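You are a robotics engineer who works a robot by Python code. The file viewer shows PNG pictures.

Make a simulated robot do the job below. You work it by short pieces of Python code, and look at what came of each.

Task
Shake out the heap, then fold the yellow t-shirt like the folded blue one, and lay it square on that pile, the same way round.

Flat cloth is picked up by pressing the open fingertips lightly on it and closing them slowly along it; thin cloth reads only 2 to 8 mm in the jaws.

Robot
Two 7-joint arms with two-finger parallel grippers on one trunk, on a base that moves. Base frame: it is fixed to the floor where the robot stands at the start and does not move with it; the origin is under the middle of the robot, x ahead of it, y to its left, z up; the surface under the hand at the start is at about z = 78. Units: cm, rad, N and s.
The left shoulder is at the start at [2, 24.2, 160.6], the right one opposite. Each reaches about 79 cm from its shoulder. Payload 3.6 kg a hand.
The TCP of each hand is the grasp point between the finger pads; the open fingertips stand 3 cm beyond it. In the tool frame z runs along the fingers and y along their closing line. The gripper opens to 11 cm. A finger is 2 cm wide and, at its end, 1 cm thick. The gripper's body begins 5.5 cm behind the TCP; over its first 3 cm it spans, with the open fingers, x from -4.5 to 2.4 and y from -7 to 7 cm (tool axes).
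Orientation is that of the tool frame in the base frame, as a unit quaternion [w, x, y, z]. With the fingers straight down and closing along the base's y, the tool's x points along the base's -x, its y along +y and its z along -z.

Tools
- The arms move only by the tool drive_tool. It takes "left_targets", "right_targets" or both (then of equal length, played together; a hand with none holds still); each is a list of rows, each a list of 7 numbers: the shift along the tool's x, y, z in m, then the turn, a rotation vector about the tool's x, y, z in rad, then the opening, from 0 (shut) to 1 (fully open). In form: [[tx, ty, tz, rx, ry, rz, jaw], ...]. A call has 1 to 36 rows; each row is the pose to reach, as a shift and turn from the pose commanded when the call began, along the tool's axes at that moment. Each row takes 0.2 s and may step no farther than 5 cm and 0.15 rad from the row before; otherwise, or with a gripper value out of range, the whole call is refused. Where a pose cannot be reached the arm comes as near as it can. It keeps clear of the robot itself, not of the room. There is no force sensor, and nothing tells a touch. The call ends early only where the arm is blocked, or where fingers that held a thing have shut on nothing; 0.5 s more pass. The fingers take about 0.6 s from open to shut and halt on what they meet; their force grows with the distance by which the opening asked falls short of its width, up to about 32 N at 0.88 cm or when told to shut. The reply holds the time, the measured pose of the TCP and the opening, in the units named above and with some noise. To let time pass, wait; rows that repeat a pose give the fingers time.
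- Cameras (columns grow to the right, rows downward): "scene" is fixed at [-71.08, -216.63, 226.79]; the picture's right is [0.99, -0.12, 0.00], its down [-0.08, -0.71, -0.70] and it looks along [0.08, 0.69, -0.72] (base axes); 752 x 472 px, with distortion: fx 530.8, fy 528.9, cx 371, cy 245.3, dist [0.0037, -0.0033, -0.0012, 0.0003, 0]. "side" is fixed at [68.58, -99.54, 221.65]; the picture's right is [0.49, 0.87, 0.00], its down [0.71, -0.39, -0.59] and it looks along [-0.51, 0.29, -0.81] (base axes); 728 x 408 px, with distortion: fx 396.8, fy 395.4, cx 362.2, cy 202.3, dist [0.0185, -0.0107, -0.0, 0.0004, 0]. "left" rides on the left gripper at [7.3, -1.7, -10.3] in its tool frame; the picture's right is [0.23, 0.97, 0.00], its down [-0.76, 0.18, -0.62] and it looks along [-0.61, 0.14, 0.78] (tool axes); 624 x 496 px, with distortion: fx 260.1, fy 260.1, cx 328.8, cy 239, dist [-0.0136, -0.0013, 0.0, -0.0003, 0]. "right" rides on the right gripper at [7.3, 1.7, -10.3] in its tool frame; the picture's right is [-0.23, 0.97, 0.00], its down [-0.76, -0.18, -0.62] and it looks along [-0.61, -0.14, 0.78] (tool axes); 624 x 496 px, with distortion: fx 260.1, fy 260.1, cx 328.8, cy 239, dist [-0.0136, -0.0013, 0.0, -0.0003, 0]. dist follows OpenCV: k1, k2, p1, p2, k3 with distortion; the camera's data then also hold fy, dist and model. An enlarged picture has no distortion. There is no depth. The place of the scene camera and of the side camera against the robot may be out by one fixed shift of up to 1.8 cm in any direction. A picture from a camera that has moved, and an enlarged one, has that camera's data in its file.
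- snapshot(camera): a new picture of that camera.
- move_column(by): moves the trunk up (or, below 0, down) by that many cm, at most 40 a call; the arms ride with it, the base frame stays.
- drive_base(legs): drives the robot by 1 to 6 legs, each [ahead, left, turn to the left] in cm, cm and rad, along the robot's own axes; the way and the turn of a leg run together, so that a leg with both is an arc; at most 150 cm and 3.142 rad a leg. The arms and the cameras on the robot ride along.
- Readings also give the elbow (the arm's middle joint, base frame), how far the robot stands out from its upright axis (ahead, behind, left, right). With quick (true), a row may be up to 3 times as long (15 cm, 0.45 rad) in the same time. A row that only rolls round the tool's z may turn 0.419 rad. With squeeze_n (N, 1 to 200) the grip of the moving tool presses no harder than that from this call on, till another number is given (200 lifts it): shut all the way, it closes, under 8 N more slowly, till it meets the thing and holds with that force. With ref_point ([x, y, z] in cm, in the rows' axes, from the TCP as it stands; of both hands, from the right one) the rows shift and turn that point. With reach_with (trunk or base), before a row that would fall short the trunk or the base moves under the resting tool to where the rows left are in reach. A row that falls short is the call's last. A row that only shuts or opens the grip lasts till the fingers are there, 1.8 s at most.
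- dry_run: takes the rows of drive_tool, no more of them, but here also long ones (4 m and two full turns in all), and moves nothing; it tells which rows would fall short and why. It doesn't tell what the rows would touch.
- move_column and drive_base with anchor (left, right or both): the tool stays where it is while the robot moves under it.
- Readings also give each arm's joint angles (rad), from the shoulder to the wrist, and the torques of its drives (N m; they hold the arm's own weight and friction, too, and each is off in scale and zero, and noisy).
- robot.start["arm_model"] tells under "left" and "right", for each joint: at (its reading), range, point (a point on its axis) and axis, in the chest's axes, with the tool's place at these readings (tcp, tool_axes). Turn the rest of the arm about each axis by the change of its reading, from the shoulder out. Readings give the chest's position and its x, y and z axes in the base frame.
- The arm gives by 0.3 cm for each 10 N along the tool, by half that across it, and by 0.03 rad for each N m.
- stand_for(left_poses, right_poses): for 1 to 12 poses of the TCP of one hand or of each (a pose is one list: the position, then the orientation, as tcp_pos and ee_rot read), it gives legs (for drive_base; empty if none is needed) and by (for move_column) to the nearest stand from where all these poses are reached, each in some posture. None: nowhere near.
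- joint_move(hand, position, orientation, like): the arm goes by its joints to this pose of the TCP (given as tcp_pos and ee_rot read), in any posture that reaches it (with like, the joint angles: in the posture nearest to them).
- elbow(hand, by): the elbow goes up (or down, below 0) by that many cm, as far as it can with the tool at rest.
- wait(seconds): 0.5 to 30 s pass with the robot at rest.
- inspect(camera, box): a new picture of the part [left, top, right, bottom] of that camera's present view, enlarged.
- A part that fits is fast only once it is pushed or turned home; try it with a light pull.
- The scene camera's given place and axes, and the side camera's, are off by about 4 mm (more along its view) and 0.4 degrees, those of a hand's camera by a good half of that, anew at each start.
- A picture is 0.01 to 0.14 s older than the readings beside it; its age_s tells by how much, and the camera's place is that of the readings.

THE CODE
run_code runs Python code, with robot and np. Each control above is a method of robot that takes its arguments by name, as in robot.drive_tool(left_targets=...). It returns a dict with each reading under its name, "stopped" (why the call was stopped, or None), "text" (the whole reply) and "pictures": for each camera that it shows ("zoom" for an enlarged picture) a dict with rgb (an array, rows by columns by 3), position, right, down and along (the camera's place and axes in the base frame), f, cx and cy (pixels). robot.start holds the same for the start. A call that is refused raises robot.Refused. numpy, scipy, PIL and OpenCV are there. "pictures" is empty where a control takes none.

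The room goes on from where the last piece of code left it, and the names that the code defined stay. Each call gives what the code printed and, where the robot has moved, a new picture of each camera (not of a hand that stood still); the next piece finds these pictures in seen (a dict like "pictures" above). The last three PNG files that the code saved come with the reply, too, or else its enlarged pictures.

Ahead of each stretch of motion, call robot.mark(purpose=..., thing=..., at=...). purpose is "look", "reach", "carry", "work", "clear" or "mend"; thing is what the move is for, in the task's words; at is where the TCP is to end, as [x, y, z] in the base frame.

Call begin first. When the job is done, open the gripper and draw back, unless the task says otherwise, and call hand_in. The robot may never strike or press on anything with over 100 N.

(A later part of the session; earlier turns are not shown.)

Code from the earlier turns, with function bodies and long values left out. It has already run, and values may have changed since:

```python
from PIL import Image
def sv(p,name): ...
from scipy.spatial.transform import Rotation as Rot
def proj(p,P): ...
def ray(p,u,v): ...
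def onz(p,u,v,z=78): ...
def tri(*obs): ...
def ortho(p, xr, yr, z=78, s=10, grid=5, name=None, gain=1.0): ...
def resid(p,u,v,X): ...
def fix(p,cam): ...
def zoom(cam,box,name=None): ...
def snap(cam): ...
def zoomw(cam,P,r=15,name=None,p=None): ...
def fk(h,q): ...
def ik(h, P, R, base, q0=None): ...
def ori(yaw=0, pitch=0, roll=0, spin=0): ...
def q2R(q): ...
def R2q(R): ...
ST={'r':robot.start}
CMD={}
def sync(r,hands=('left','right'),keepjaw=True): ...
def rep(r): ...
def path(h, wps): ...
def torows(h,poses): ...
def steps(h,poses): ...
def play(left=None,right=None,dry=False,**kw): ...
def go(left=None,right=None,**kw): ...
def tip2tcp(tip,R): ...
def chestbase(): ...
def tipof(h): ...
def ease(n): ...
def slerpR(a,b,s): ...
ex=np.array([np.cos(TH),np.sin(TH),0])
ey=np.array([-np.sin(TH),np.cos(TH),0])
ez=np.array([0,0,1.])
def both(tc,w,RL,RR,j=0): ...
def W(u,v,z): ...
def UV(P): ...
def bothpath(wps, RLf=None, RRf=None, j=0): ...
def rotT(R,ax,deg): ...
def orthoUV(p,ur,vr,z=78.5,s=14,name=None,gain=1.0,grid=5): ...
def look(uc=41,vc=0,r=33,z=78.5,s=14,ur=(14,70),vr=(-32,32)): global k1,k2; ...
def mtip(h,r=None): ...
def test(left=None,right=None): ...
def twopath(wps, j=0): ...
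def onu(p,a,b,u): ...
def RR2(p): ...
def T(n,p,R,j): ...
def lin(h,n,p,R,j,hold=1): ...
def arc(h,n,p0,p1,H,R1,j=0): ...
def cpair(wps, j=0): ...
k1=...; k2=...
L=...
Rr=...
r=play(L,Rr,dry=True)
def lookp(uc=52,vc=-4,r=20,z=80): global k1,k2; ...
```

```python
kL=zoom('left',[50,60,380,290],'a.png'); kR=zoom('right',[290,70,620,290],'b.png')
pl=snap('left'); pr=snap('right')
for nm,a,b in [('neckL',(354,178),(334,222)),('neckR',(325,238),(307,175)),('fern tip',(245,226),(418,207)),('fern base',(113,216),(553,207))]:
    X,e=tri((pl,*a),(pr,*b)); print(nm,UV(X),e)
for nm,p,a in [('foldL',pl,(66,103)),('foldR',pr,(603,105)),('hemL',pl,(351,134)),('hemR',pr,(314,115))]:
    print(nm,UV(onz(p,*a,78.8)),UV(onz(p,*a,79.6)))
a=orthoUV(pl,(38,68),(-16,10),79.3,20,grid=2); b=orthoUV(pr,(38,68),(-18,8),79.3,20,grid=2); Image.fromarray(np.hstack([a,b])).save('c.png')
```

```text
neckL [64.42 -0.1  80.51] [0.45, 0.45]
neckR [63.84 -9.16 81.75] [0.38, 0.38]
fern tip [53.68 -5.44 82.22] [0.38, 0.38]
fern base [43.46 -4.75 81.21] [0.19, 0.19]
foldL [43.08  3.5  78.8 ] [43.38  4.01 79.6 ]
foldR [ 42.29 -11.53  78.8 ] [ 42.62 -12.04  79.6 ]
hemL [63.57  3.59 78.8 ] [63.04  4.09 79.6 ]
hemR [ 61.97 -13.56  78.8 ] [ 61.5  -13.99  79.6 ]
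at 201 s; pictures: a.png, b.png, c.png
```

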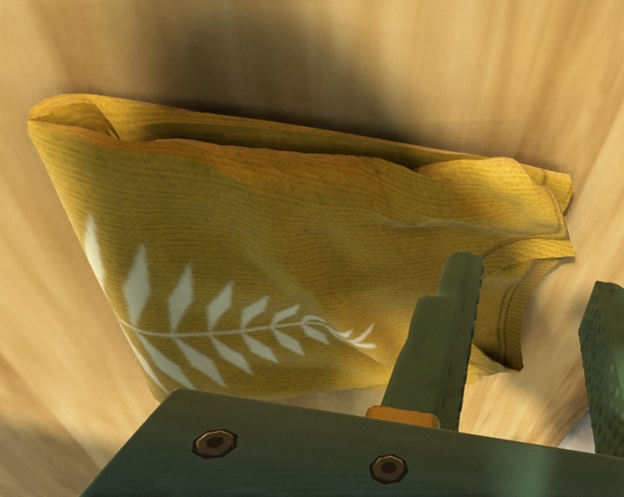

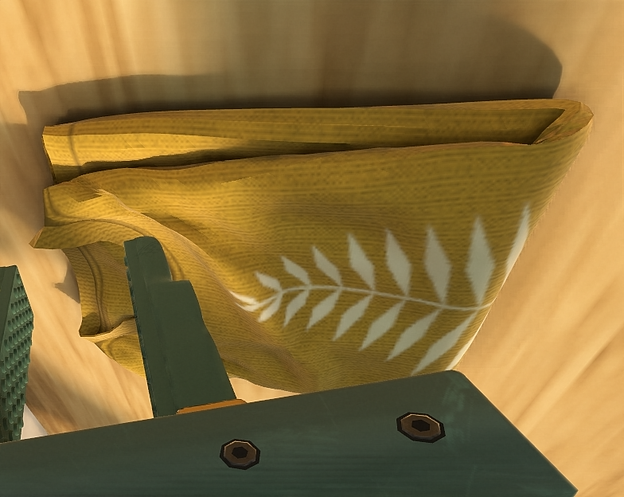

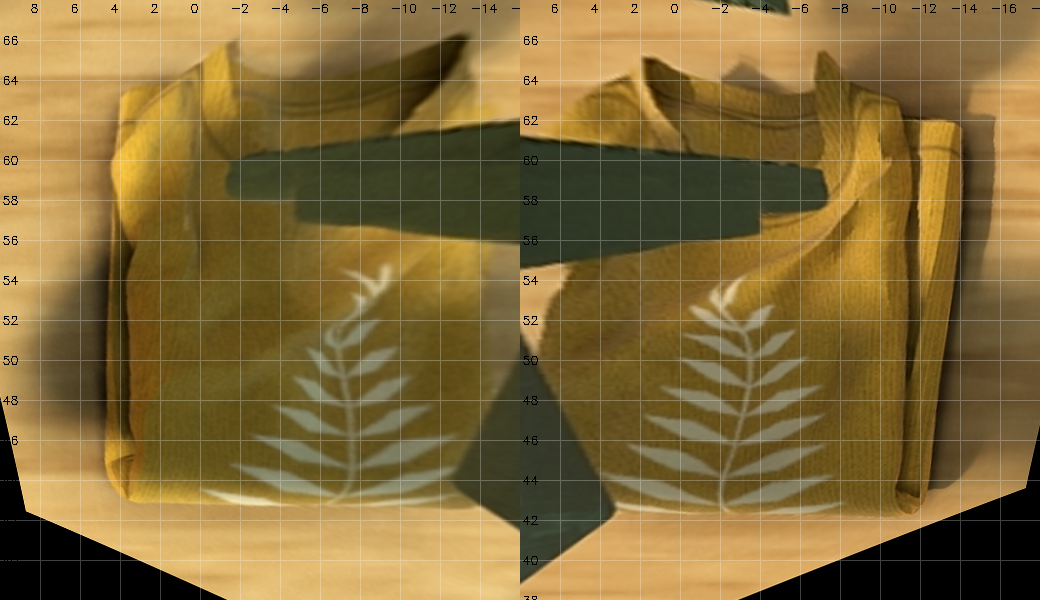

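```python
def Rgrip(h,yaw,th,spl=14):
    R=ori(yaw,th,0,-90 if h=='left' else 90)
    best=[rotT(R,'y',s*spl) for s in (1,-1)]
    lat=Rot.from_euler('z',yaw,degrees=True).apply([0,1,0])*(-1 if h=='left' else 1)
    return max(best,key=lambda M:M[:,2]@lat)
TZ={'left':78.3,'right':78.05}
def scoop(h,uup,v,th,op,z0,yaw):
    # upper pad's tip at u=uup; lower finger's lowest corner at z0; gives the TCP pose
    R=Rgrip(h,yaw,th); t=np.radians(th)
    zc=z0+(op/2+1.0)*np.sin(t)+np.sin(np.radians(14))*np.cos(t)
    uc=uup-op/2*np.cos(t)
    return tip2tcp(W(uc,v,zc),R),R
G={'left':(42.95+3.8,1.5),'right':(42.4+3.8,-9.4)}; YW=4.2
robot.mark(purpose='reach',thing='folded yellow t-shirt, its fold edge',at=scoop('right',*G['right'],42,1.2,78.05,YW)[0].round(1).tolist())
P={}
for h in G:
    p,R=scoop(h,*G[h],25,4.8,TZ[h]+4.0,YW); P[h]=path(h,[(9,p-0.7*ex,R,4.8/11)])
r=play(P['left'],P['right'],dry=True)
if 'every row' in r['text']:
    play(P['left'],P['right']); lookp()
    pl=snap('left'); pr=snap('right'); a=orthoUV(pl,(38,56),(-10,8),79.3,30,grid=2); b=orthoUV(pr,(38,56),(-16,2),79.3,30,grid=2); Image.fromarray(np.hstack([a,b])).save('c.png')
    print('leg',UV(onz(snap('scene'),554,350,0)))
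```

```text
{'left': (np.float64(1.65), 0.017), 'right': (np.float64(1.72), 0.01)} 9
every row is in reach
t 203.5 stopped None
  left [50.48, 3.06, 86.67] z-axis [ 0.42 -0.21 -0.88] open 4.81 q [0.61, 0.48, -1.04, 2.01, 0.93, -1.67, -0.01] elb [26.42, 30.79, 98.91]
  right [51.24, -9.32, 86.4] z-axis [ 0.39  0.28 -0.88] open 4.77 q [0.62, 0.48, -1.08, 2.03, 0.89, -1.69, 0.11] elb [34.5, -41.61, 98.9]
  base [9.46, -7.99, 0.112] chest [13.38, -7.3, 123.54]
leg [ 19.37 -76.79  -0.  ]
at 204 s; pictures: scene, right, left, side, a.png, b.png, c.png
```

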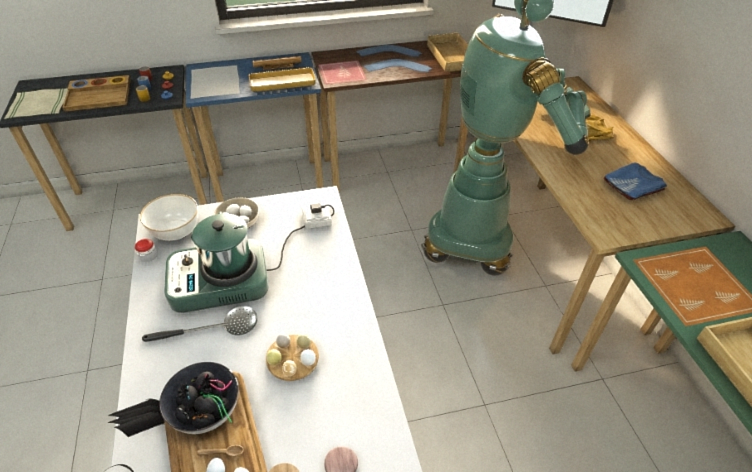

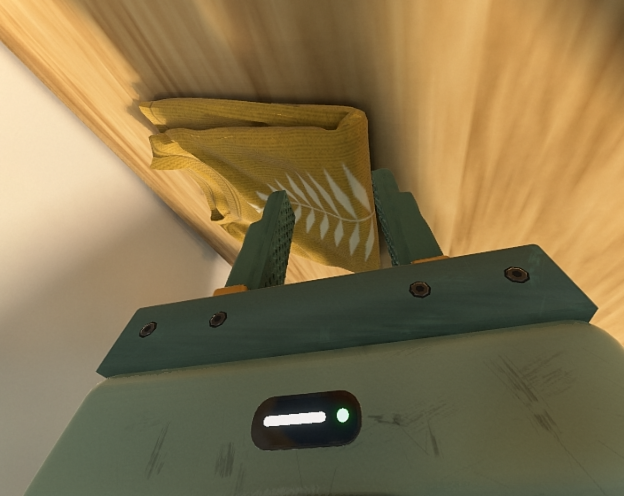

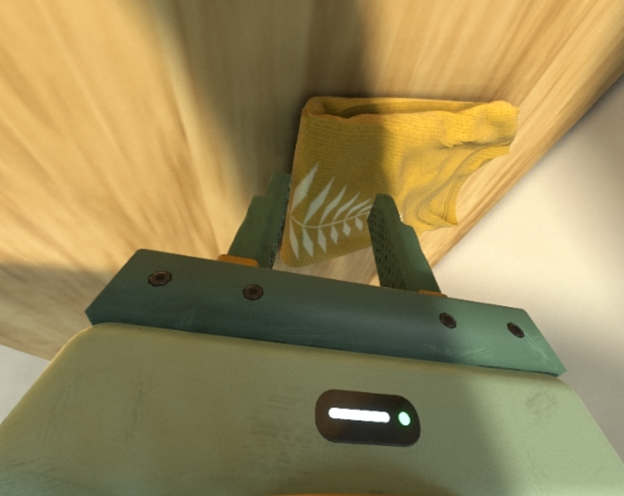

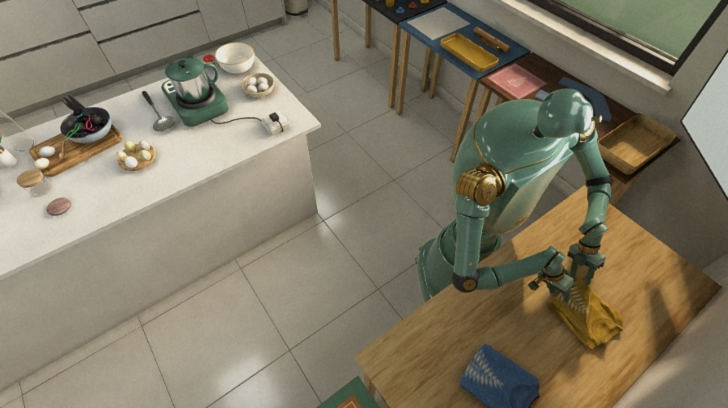

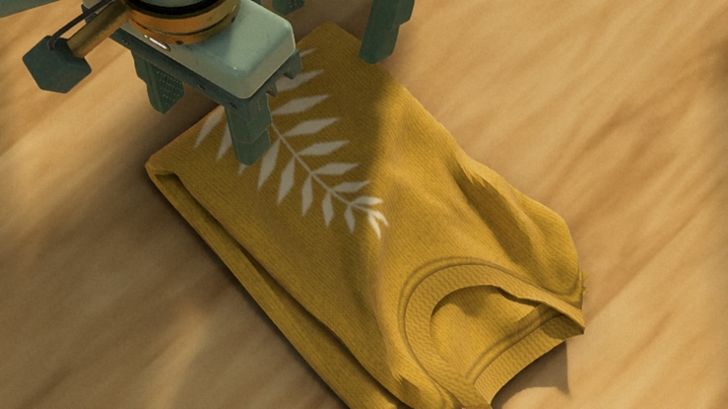

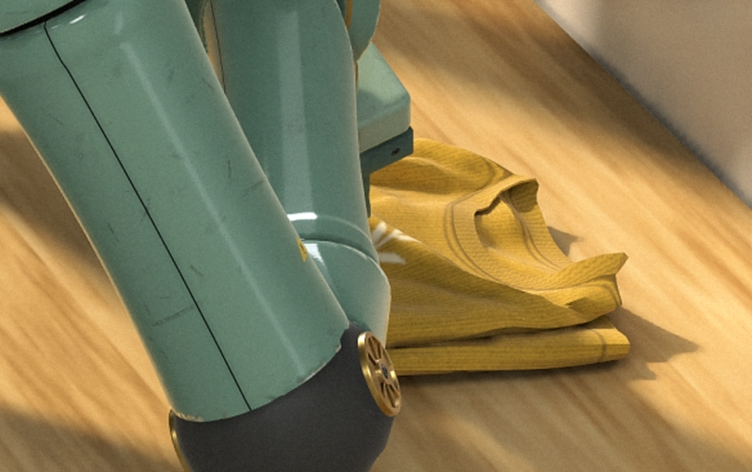

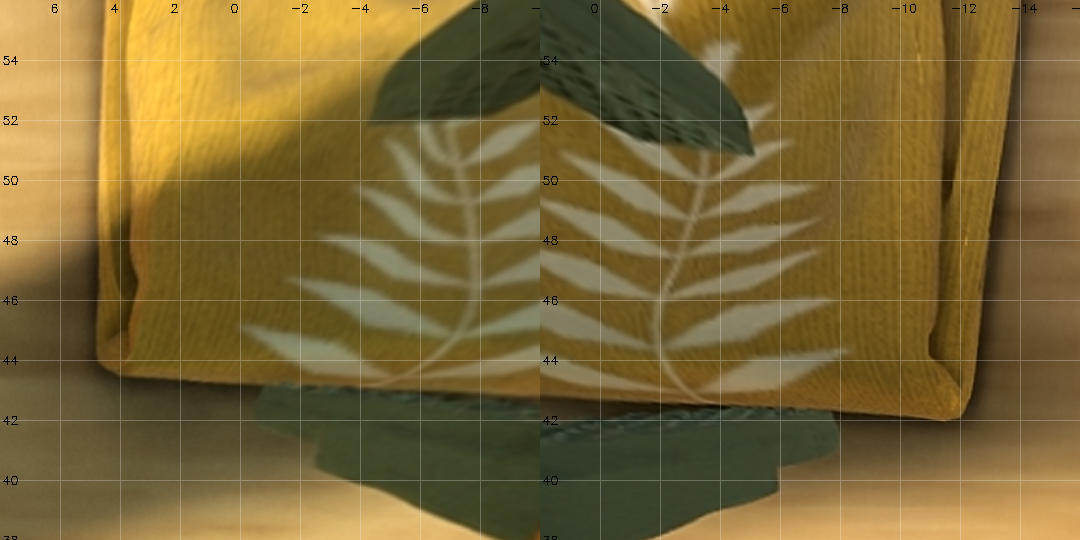

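```python
G={'left':(47.1,1.5),'right':(46.0,-9.3)}; YW=2.5
P={}
for h in G:
    p,R=scoop(h,*G[h],25,4.8,TZ[h]+0.0,YW); p1,_=scoop(h,*G[h],25,4.8,TZ[h]+1.0,YW)
    P[h]=path(h,[(3,p1-0.2*ex,R,4.8/11),(3,p,R,4.8/11)])
play(P['left'],P['right']); print([ (np.array(ST['r'][h+'_tcp_pos'])-CMD[h][0]).round(2) for h in G])
kL=zoom('left',[220,70,450,255],'a.png'); kR=zoom('right',[220,70,450,255],'b.png')
```

```text
t 205.7 stopped None
  left [51.54, 3.19, 82.63] z-axis [ 0.42 -0.22 -0.88] open 4.81 q [0.6, 0.48, -1.08, 1.88, 0.84, -1.48, -0.14] elb [26.02, 30.5, 98.41]
  right [51.76, -9.14, 82.43] z-axis [ 0.4   0.25 -0.88] open 4.77 q [0.58, 0.46, -1.11, 1.91, 0.77, -1.56, 0.07] elb [33.69, -41.0, 98.09]
  base [9.46, -7.99, 0.112] chest [13.37, -7.3, 123.54]
[array([-0.02, -0.04,  0.04]), array([-0.03, -0.06,  0.09])]
at 206 s; pictures: scene, right, left, side, a.png, b.png
```

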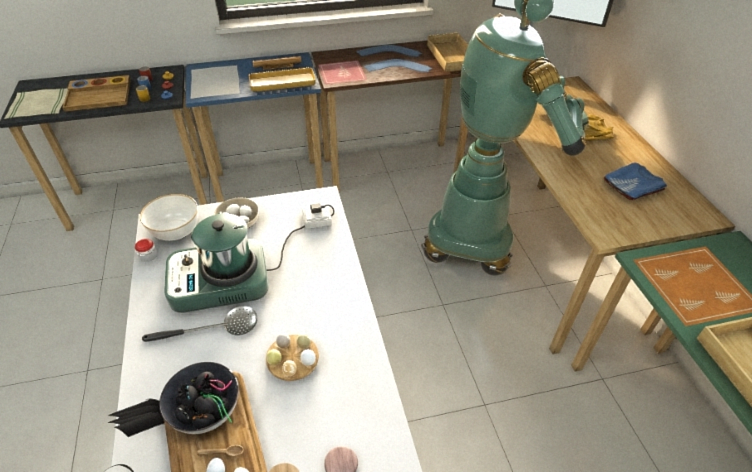

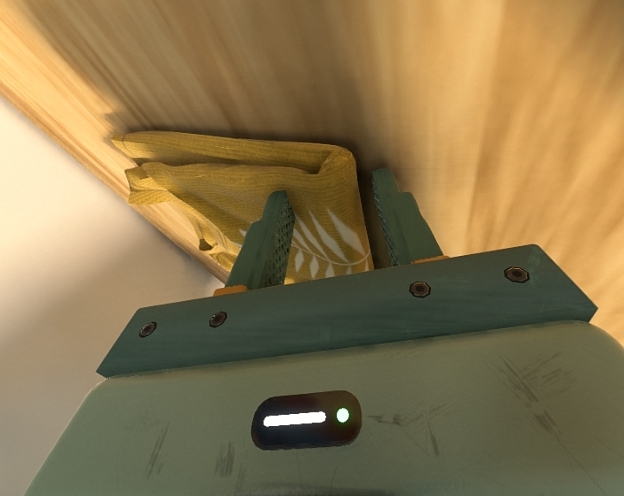

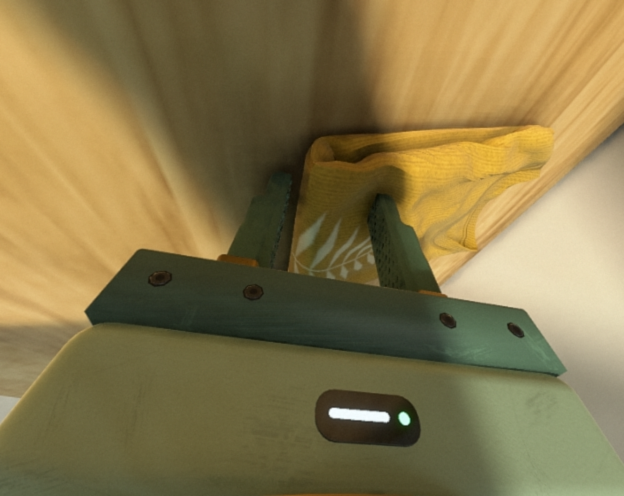

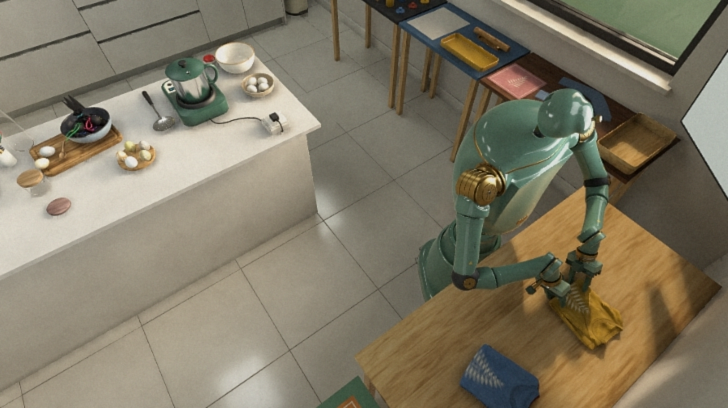

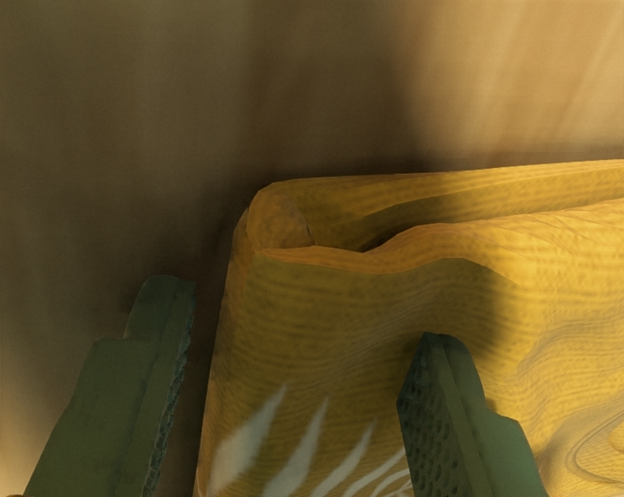

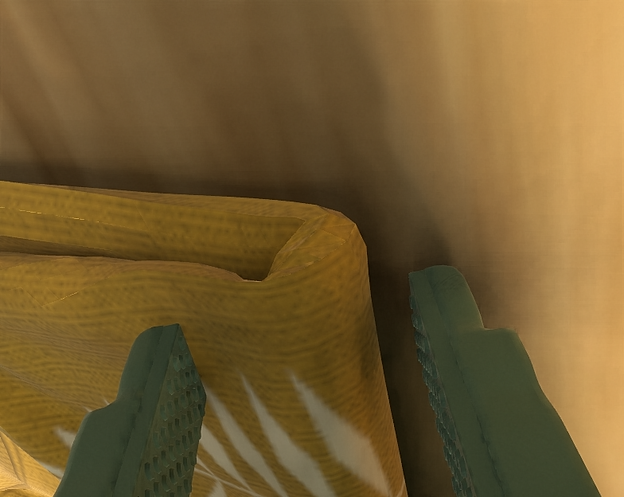

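```python
P={}
for h in G:
    P[h]=[]
    for i in range(1,13):
        s=i/12; op=4.8+(0.9-4.8)*s; th=25+(42-25)*s
        p,R=scoop(h,*G[h],th,op,TZ[h]-(0.1 if h=='left' else 0.0),YW); P[h].append([p,R,op/11])
    P[h].append([p+0.02*ez,R,0])
r=play(P['left'],P['right'],dry=True)
if 'every row' in r['text']:
    play(P['left'],P['right']); print([ (np.array(ST['r'][h+'_tcp_pos'])-CMD[h][0]).round(2) for h in G], mtip('left'),mtip('right'))
    kL=zoom('left',[220,70,450,255],'a.png'); kR=zoom('right',[220,70,450,255],'b.png'); k1=zoomw('side',W(52,-4,81),20,'c.png')
```

```text
{'left': (np.float64(0.17), 0.025), 'right': (np.float64(0.15), 0.025)} 13
every row is in reach
t 209.0 stopped None
  left [52.61, 3.41, 81.67] z-axis [ 0.66 -0.22 -0.72] open 0.89 q [0.49, 0.5, -1.12, 1.87, 0.35, -1.19, -0.14] elb [23.11, 30.9, 97.41]
  right [52.85, -8.97, 81.59] z-axis [ 0.64  0.27 -0.72] open 0.78 q [0.51, 0.48, -1.19, 1.89, 0.28, -1.34, 0.11] elb [31.48, -41.61, 97.08]
  base [9.46, -7.99, 0.112] chest [13.33, -7.3, 123.55]
[array([-0.06,  0.  ,  0.14]), array([-0.05, -0.07,  0.21])] [46.71  1.5  79.52] [45.62 -9.36 79.44]
at 209 s; pictures: scene, right, left, side, a.png, b.png, c.png
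```

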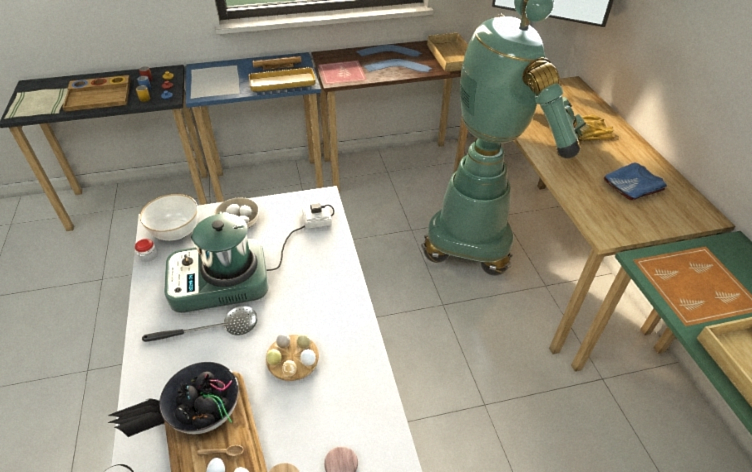

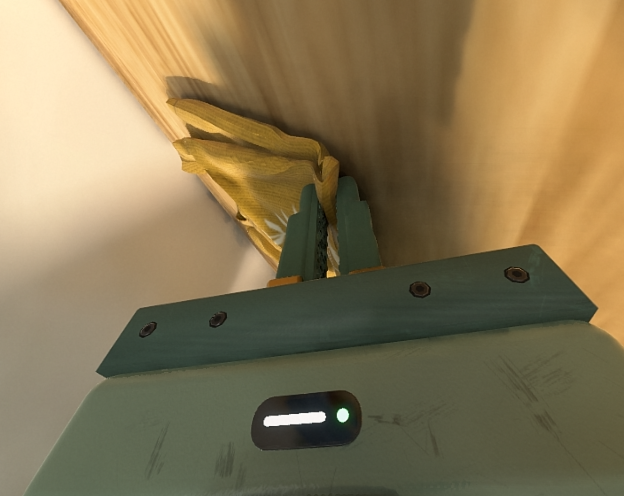

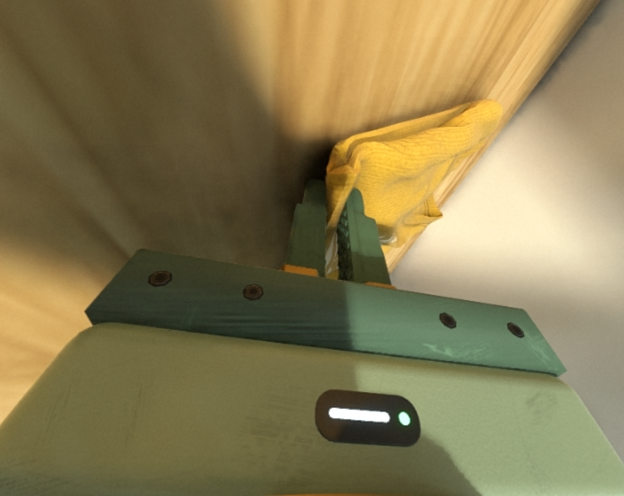

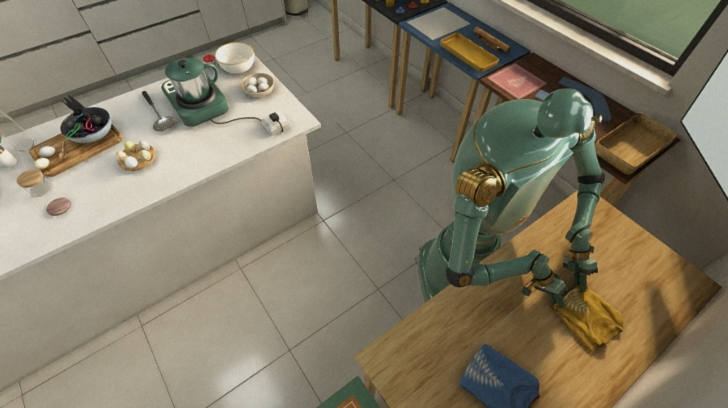

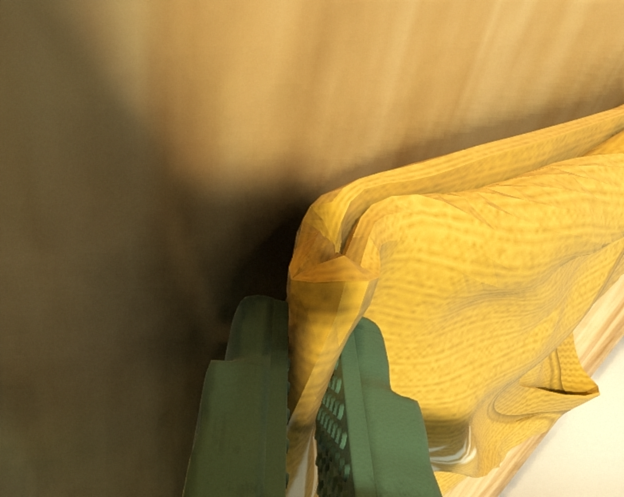

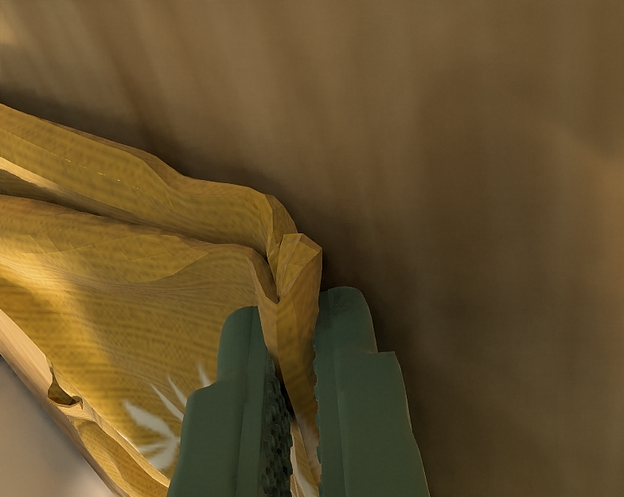

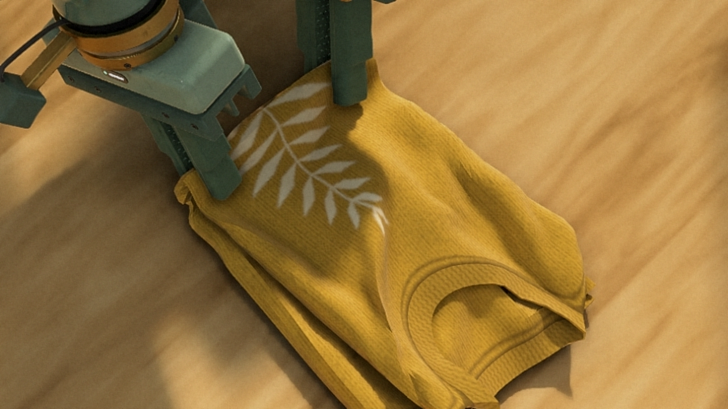

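```python
pbs=zoom('scene',[590,150,680,210]); pss=zoom('side',[445,335,555,408])
a=orthoUV(pss,(36,68),(-64,-32),81.2,19,gain=1.4,grid=2); b=orthoUV(pbs,(36,68),(-64,-32),81.2,19,grid=2); Image.fromarray(np.hstack([a,b])).save('c.png')
WG=np.hypot(47.1-46.0,1.5+9.3); print(WG)
def ppair(wps,j=0):
    # (n,(u,v,z) middle of the tips, line yaw (base frame, deg), pitch)
    Lw=[];Rw=[]
    for n,c,yaw,th in wps:
        d=Rot.from_euler('z',yaw-1.6,degrees=True).apply([0,1,0])*WG/2
        Ra,Rb=Rgrip('left',yaw,th),Rgrip('right',yaw,th)
        Lw.append((n,tip2tcp(W(*c)+d+0.1*ez,Ra),Ra,j)); Rw.append((n,tip2tcp(W(*c)-d-0.1*ez,Rb),Rb,j))
    return path('left',Lw),path('right',Rw)
robot.mark(purpose='carry',thing='folded yellow t-shirt, onto the pile',at=W(44,-55,85).round(1).tolist())
L,Rr=ppair([(5,(47,-3.9,86.5),2.5,42),(5,(50,-4,94.5),2.5,44),(6,(52,-4.5,103),4,50)])
r=play(L,Rr,dry=True)
if 'every row' in r['text']:
    play(L,Rr); k1=zoomw('side',W(54,-4,93),22,'a.png'); k2=zoomw('scene',W(54,-4,93),24,'b.png')
```

```text
10.855873986004076
{'left': (np.float64(1.78), 0.018), 'right': (np.float64(1.78), 0.018)} 16
every row is in reach
t 212.8 stopped None
  left [58.06, 3.35, 105.02] z-axis [ 0.76 -0.19 -0.62] open 0.85 q [0.82, 0.4, -0.88, 2.17, 0.88, -1.87, -0.03] elb [32.32, 29.19, 102.2]
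  right [58.55, -8.88, 104.8] z-axis [ 0.73  0.29 -0.62] open 0.78 q [0.8, 0.39, -0.88, 2.21, 0.86, -1.98, 0.08] elb [39.29, -38.38, 101.59]
  base [9.46, -7.99, 0.112] chest [13.39, -7.32, 123.55]
at 213 s; pictures: scene, right, left, side, c.png, a.png, b.png
```

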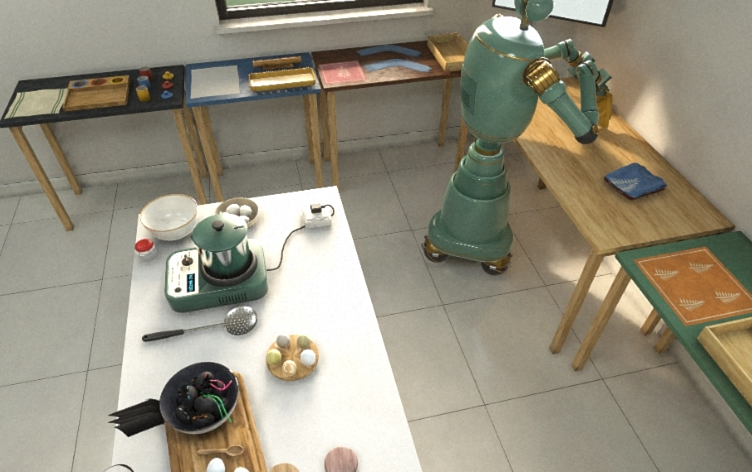

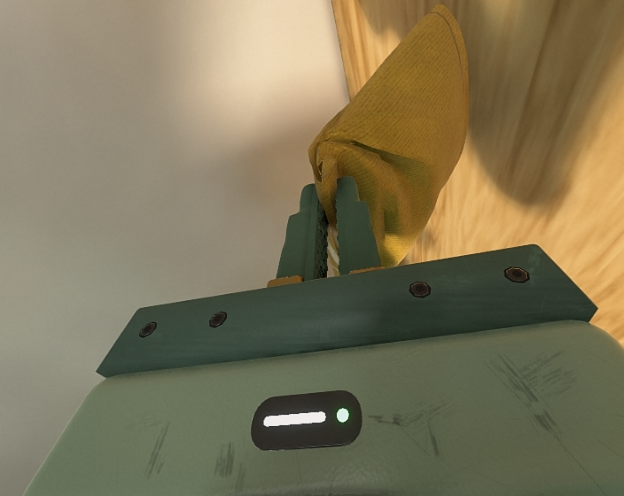

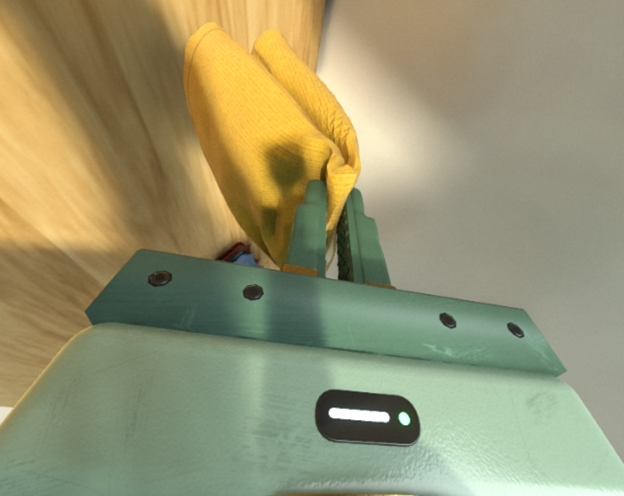

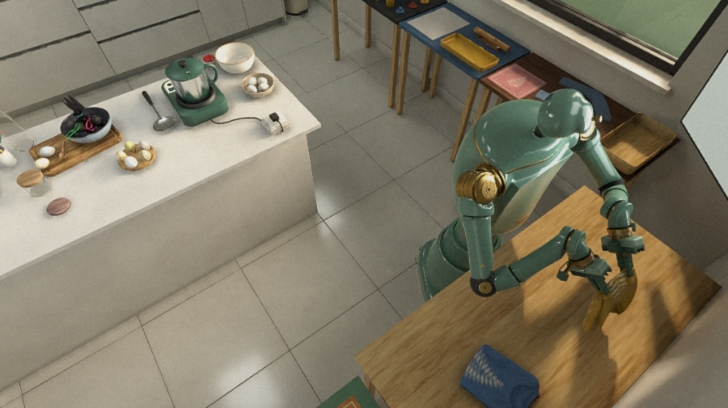

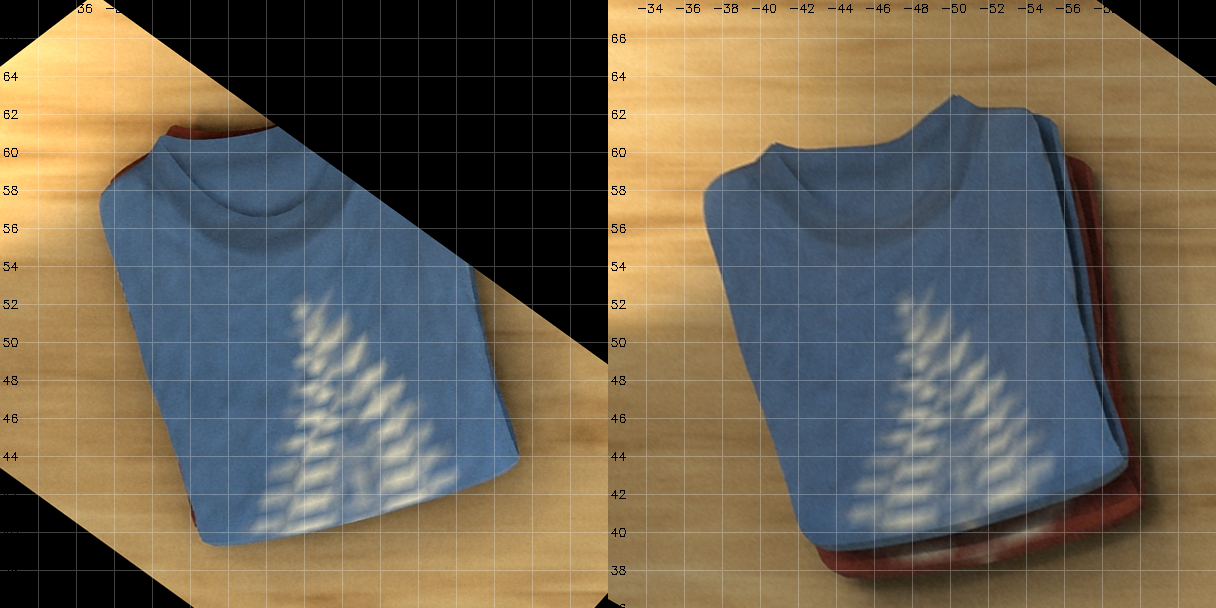

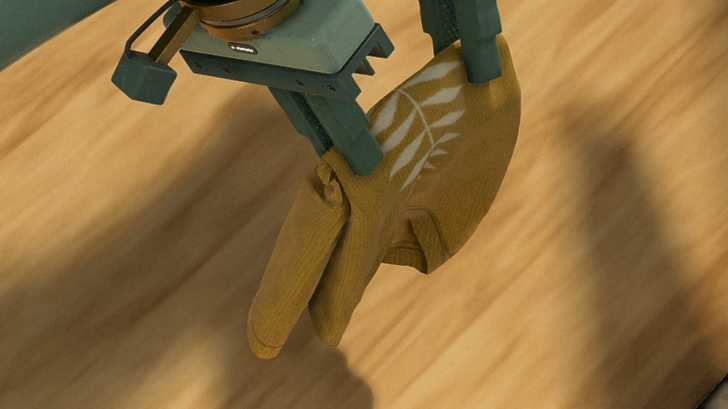

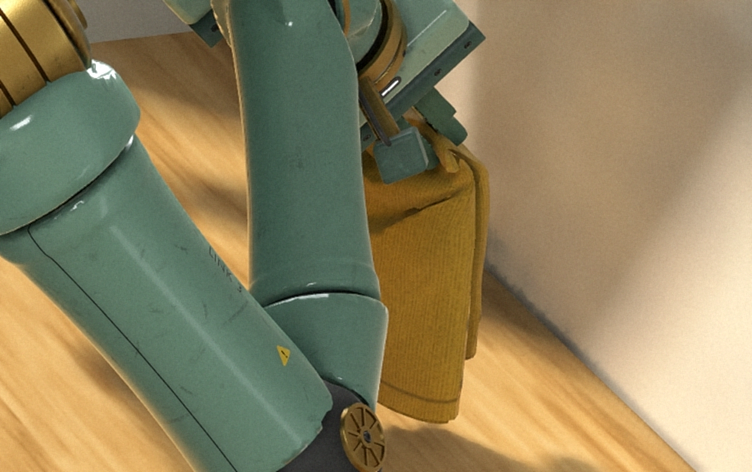

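```python
pr=snap('right'); pl=snap('left')
for nm,o in [('hemR',((k1,262,357),(k2,450,420),(pr,441,6))),('collarR',((k1,332,345),(k2,475,357)))]:
    X,e=tri(*o); print(nm,UV(X),e)
print(mtip('left'),mtip('right'))
for z in (84,85,86,87): print(z,UV(onz(pl,210,24,z)),UV(onz(pl,270,32,z+2)))
```

```text
hemR [ 56.56 -13.38  84.83] [0.36, 0.07, 0.39]
collarR [ 58.94 -10.48  87.49] [0.15, 0.15]
[ 52.42   0.86 103.15] [ 51.54  -9.92 102.93]
84 [57.21  2.51 84.  ] [61.96  2.2  86.  ]
85 [56.65  2.86 85.  ] [61.14  2.6  87.  ]
86 [56.09  3.22 86.  ] [60.33  3.01 88.  ]
87 [55.53  3.58 87.  ] [59.52  3.41 89.  ]
at 213 s; pictures: none, as the robot has not moved
```

```python
AX=np.radians(14.7); N=np.array([41.35,-51.1])
def PA(a,z,b=0,dv=0): 
    p=N+a*np.array([np.cos(AX),np.sin(AX)])+b*np.array([-np.sin(AX),np.cos(AX)]); return (p[0],p[1]+dv,z)
lay=[(3,16.3,100.3,50),(3,14.6,98.9,49),(4,9.5,95.3,47),(4,5.3,90,44),(4,3.2,85.3,42),(2,2.8,83.3,42)]
dv=40.1
L,Rr=ppair([(8,PA(17,104,0,dv),20.3,50)]+[(n,PA(a,z,0,dv),20.3,th) for n,a,z,th in lay])
r=play(L,Rr,dry=True)
if 'every row' in r['text']:
    L,Rr=ppair([(8,PA(17,104,0,dv),20.3,50)]); play(L,Rr)
    r=robot.drive_base(legs=[[-0.2,-40.1,0]]); rep(r); sync(r); print(mtip('left'),mtip('right'),UV([*r['robot x, y, heading'][:2],0]),PA(17,104))
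    k1=zoomw('side',W(52,-48,88),22,'a.png'); k2=zoomw('scene',W(52,-48,88),24,'b.png')
```

```text
{'left': (np.float64(1.75), 0.036), 'right': (np.float64(1.82), 0.036)} 28
every row is in reach
t 215.4 stopped None
  left [62.4, 0.95, 106.04] z-axis [ 0.78  0.03 -0.62] open 0.85 q [0.89, 0.14, -0.89, 1.93, 0.75, -2.1, 0.2] elb [35.51, 21.69, 102.5]
  right [66.44, -10.67, 105.8] z-axis [ 0.61  0.48 -0.63] open 0.78 q [0.94, 0.53, -0.8, 1.94, 1.08, -1.46, -0.51] elb [41.39, -42.6, 105.9]
  base [9.46, -7.99, 0.112] chest [13.38, -7.29, 123.55]
t 218.3 stopped None
  left [66.75, -38.93, 106.01] z-axis [ 0.78  0.03 -0.62] open 0.85 q [0.89, 0.14, -0.89, 1.93, 0.75, -2.1, 0.2] elb [39.79, -18.2, 102.5]
  right [70.69, -50.56, 105.79] z-axis [ 0.61  0.48 -0.63] open 0.78 q [0.93, 0.53, -0.8, 1.94, 1.08, -1.46, -0.51] elb [45.59, -82.51, 105.89]
  base [13.8, -47.6, 0.107] chest [17.67, -47.16, 123.56]
[ 56.25 -41.51 104.14] [ 58.47 -52.12 103.91] [  0.31 -43.76   0.  ] (np.float64(57.793551797189906), np.float64(-46.786114942058305), 104)
at 219 s; pictures: scene, right, left, side, a.png, b.png
```

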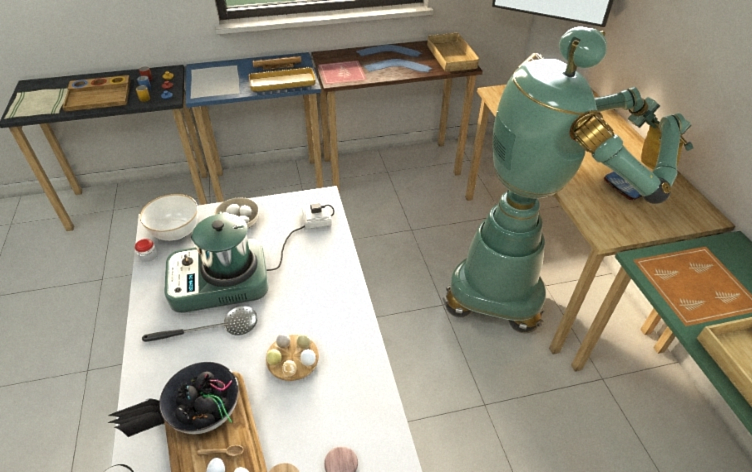

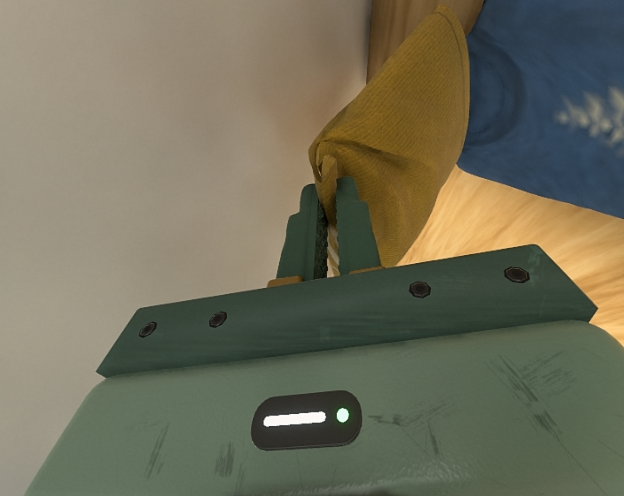

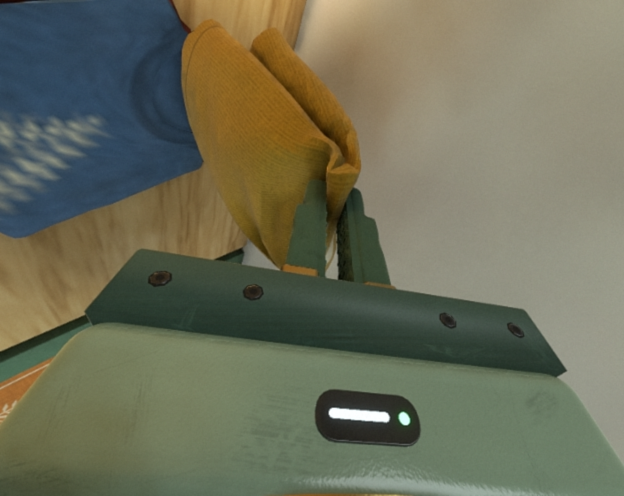

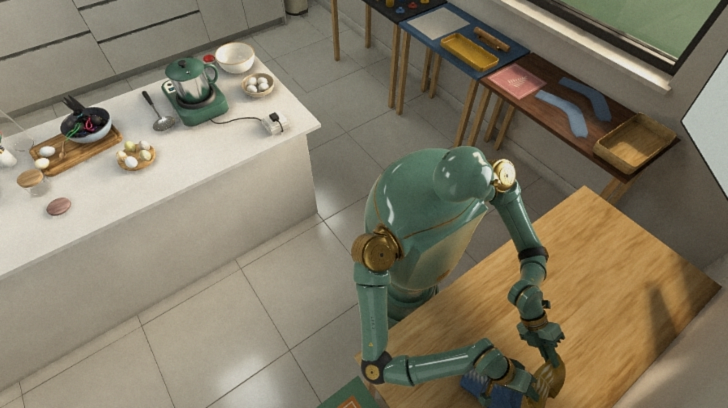

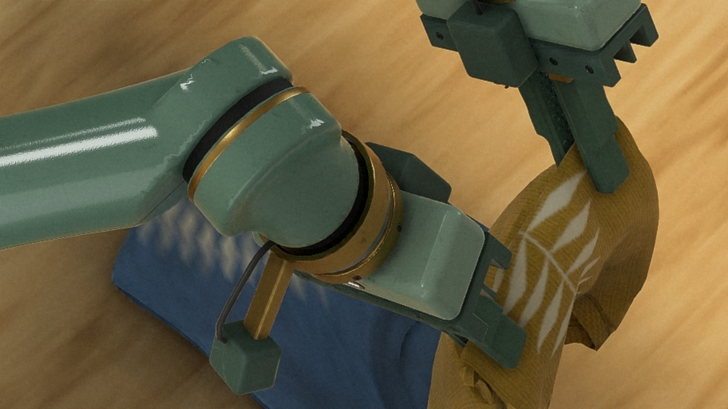

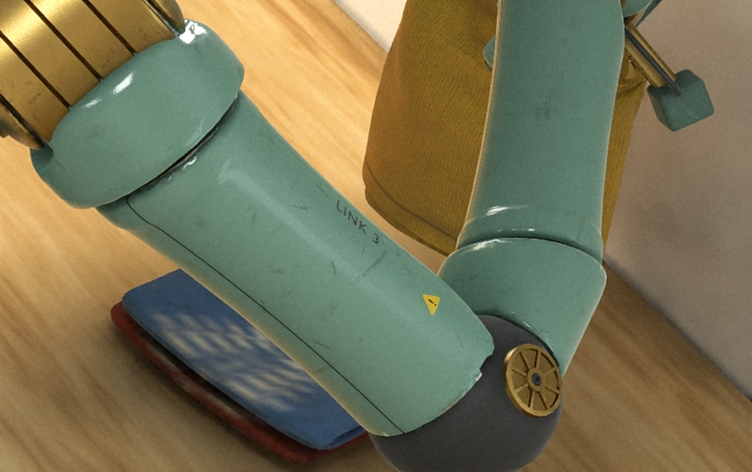

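```python
pa=Rot.from_euler('z',AX).apply(ex); pbv=Rot.from_euler('z',AX).apply(ey); PO=W(N[0],N[1],0)
def AB(P):
    d=np.array(P,float)-PO; return np.array([d@pa,d@pbv,d[2]]).round(2)
def orthoAB(p,z=81.3,s=18,gain=1.0,ar=(-5,27),br=(-15,15)):
    q=dict(p); Rm=np.array([pa,pbv,ez]); q['position']=Rm@(np.array(p['position'])-PO)
    for k in ('right','down','along'): q[k]=Rm@np.array(p[k])
    return ortho(q,ar,br,z,s,2,None,gain)
pr=snap('right'); pl=snap('left')
Image.fromarray(np.hstack([orthoAB(pl,gain=1.3),orthoAB(pr,gain=1.3)])).save('a.png')
Image.fromarray(np.hstack([orthoAB(pss,gain=1.3),orthoAB(pbs,gain=1.1)])).save('b.png')
X,e=tri((pl,103,125),(pr,557,115)); print('fern tip',AB(X),e, AB([65.47,-45.86,81.79]))
print('hemL',AB(tri((pl,210,22),(k2,368,200))[0]), 'hemR',AB(onz(pr,443,6,85.8)))
```

```text
fern tip [11.28 -0.42 82.66] [0.13, 0.13] [10.91  0.28 81.79]
hemL [21.9   7.19 82.93] hemR [20.81 -8.97 85.8 ]
at 220 s; pictures: a.png, b.png
```

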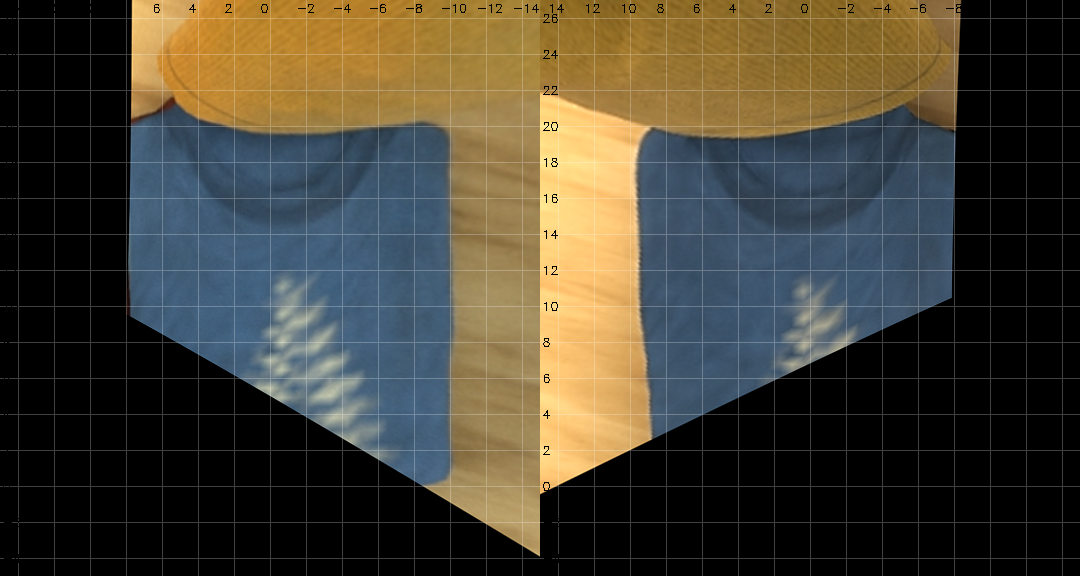

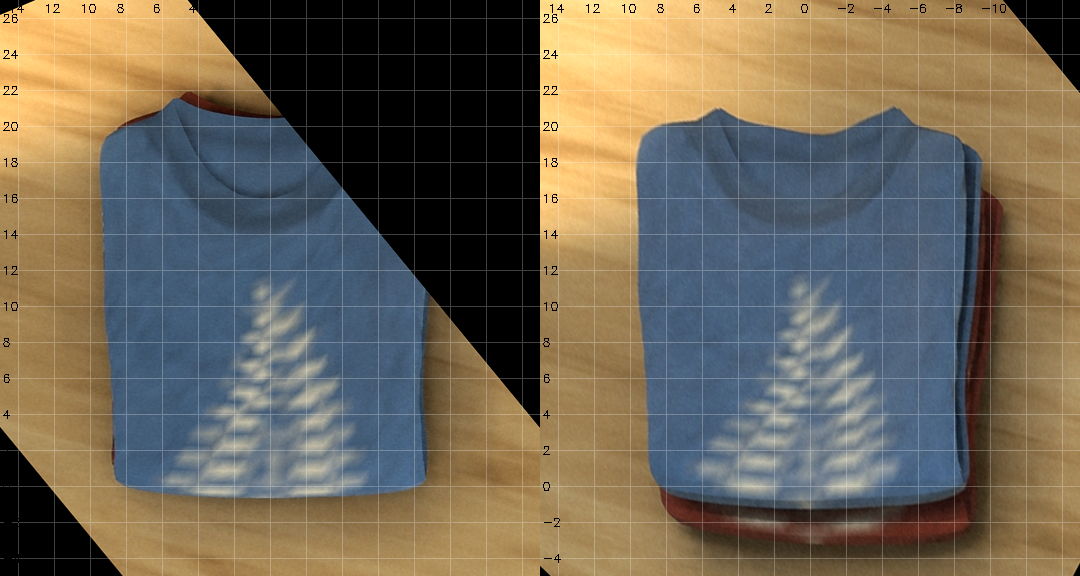

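```python
L,Rr=ppair([(3,PA(18.4,101.2,-0.1),20.3,50),(2,PA(17.3,99.6,-0.1),20.3,50),(3,PA(14,98.3,-0.1),20.3,49),(3,PA(9.8,95.8,-0.1),20.3,47),(4,PA(5.5,91,-0.1),20.3,45)])
r=play(L,Rr,dry=True)
if 'every row' in r['text']:
    play(L,Rr); k1=zoomw('side',W(52,-48,85),20,'a.png'); k2=zoomw('scene',W(52,-48,85),22,'b.png')
    pr=snap('right'); pl=snap('left'); Image.fromarray(np.hstack([orthoAB(pl,82,gain=1.3),orthoAB(pr,82,gain=1.3)])).save('c.png')
```

```text
{'left': (np.float64(1.67), 0.012), 'right': (np.float64(1.67), 0.012)} 15
every row is in reach
t 223.1 stopped None
  left [56.55, -43.15, 93.13] z-axis [ 0.73  0.01 -0.68] open 0.85 q [0.59, 0.18, -1.14, 2.01, 0.47, -2.01, 0.38] elb [32.03, -18.19, 96.42]
  right [60.57, -54.77, 92.99] z-axis [ 0.56  0.46 -0.69] open 0.78 q [0.53, 0.73, -0.86, 2.16, 0.79, -1.25, -0.48] elb [36.21, -88.7, 101.6]
  base [13.79, -47.57, 0.107] chest [17.64, -47.21, 123.57]
at 223 s; pictures: scene, right, left, side, a.png, b.png, c.png
```

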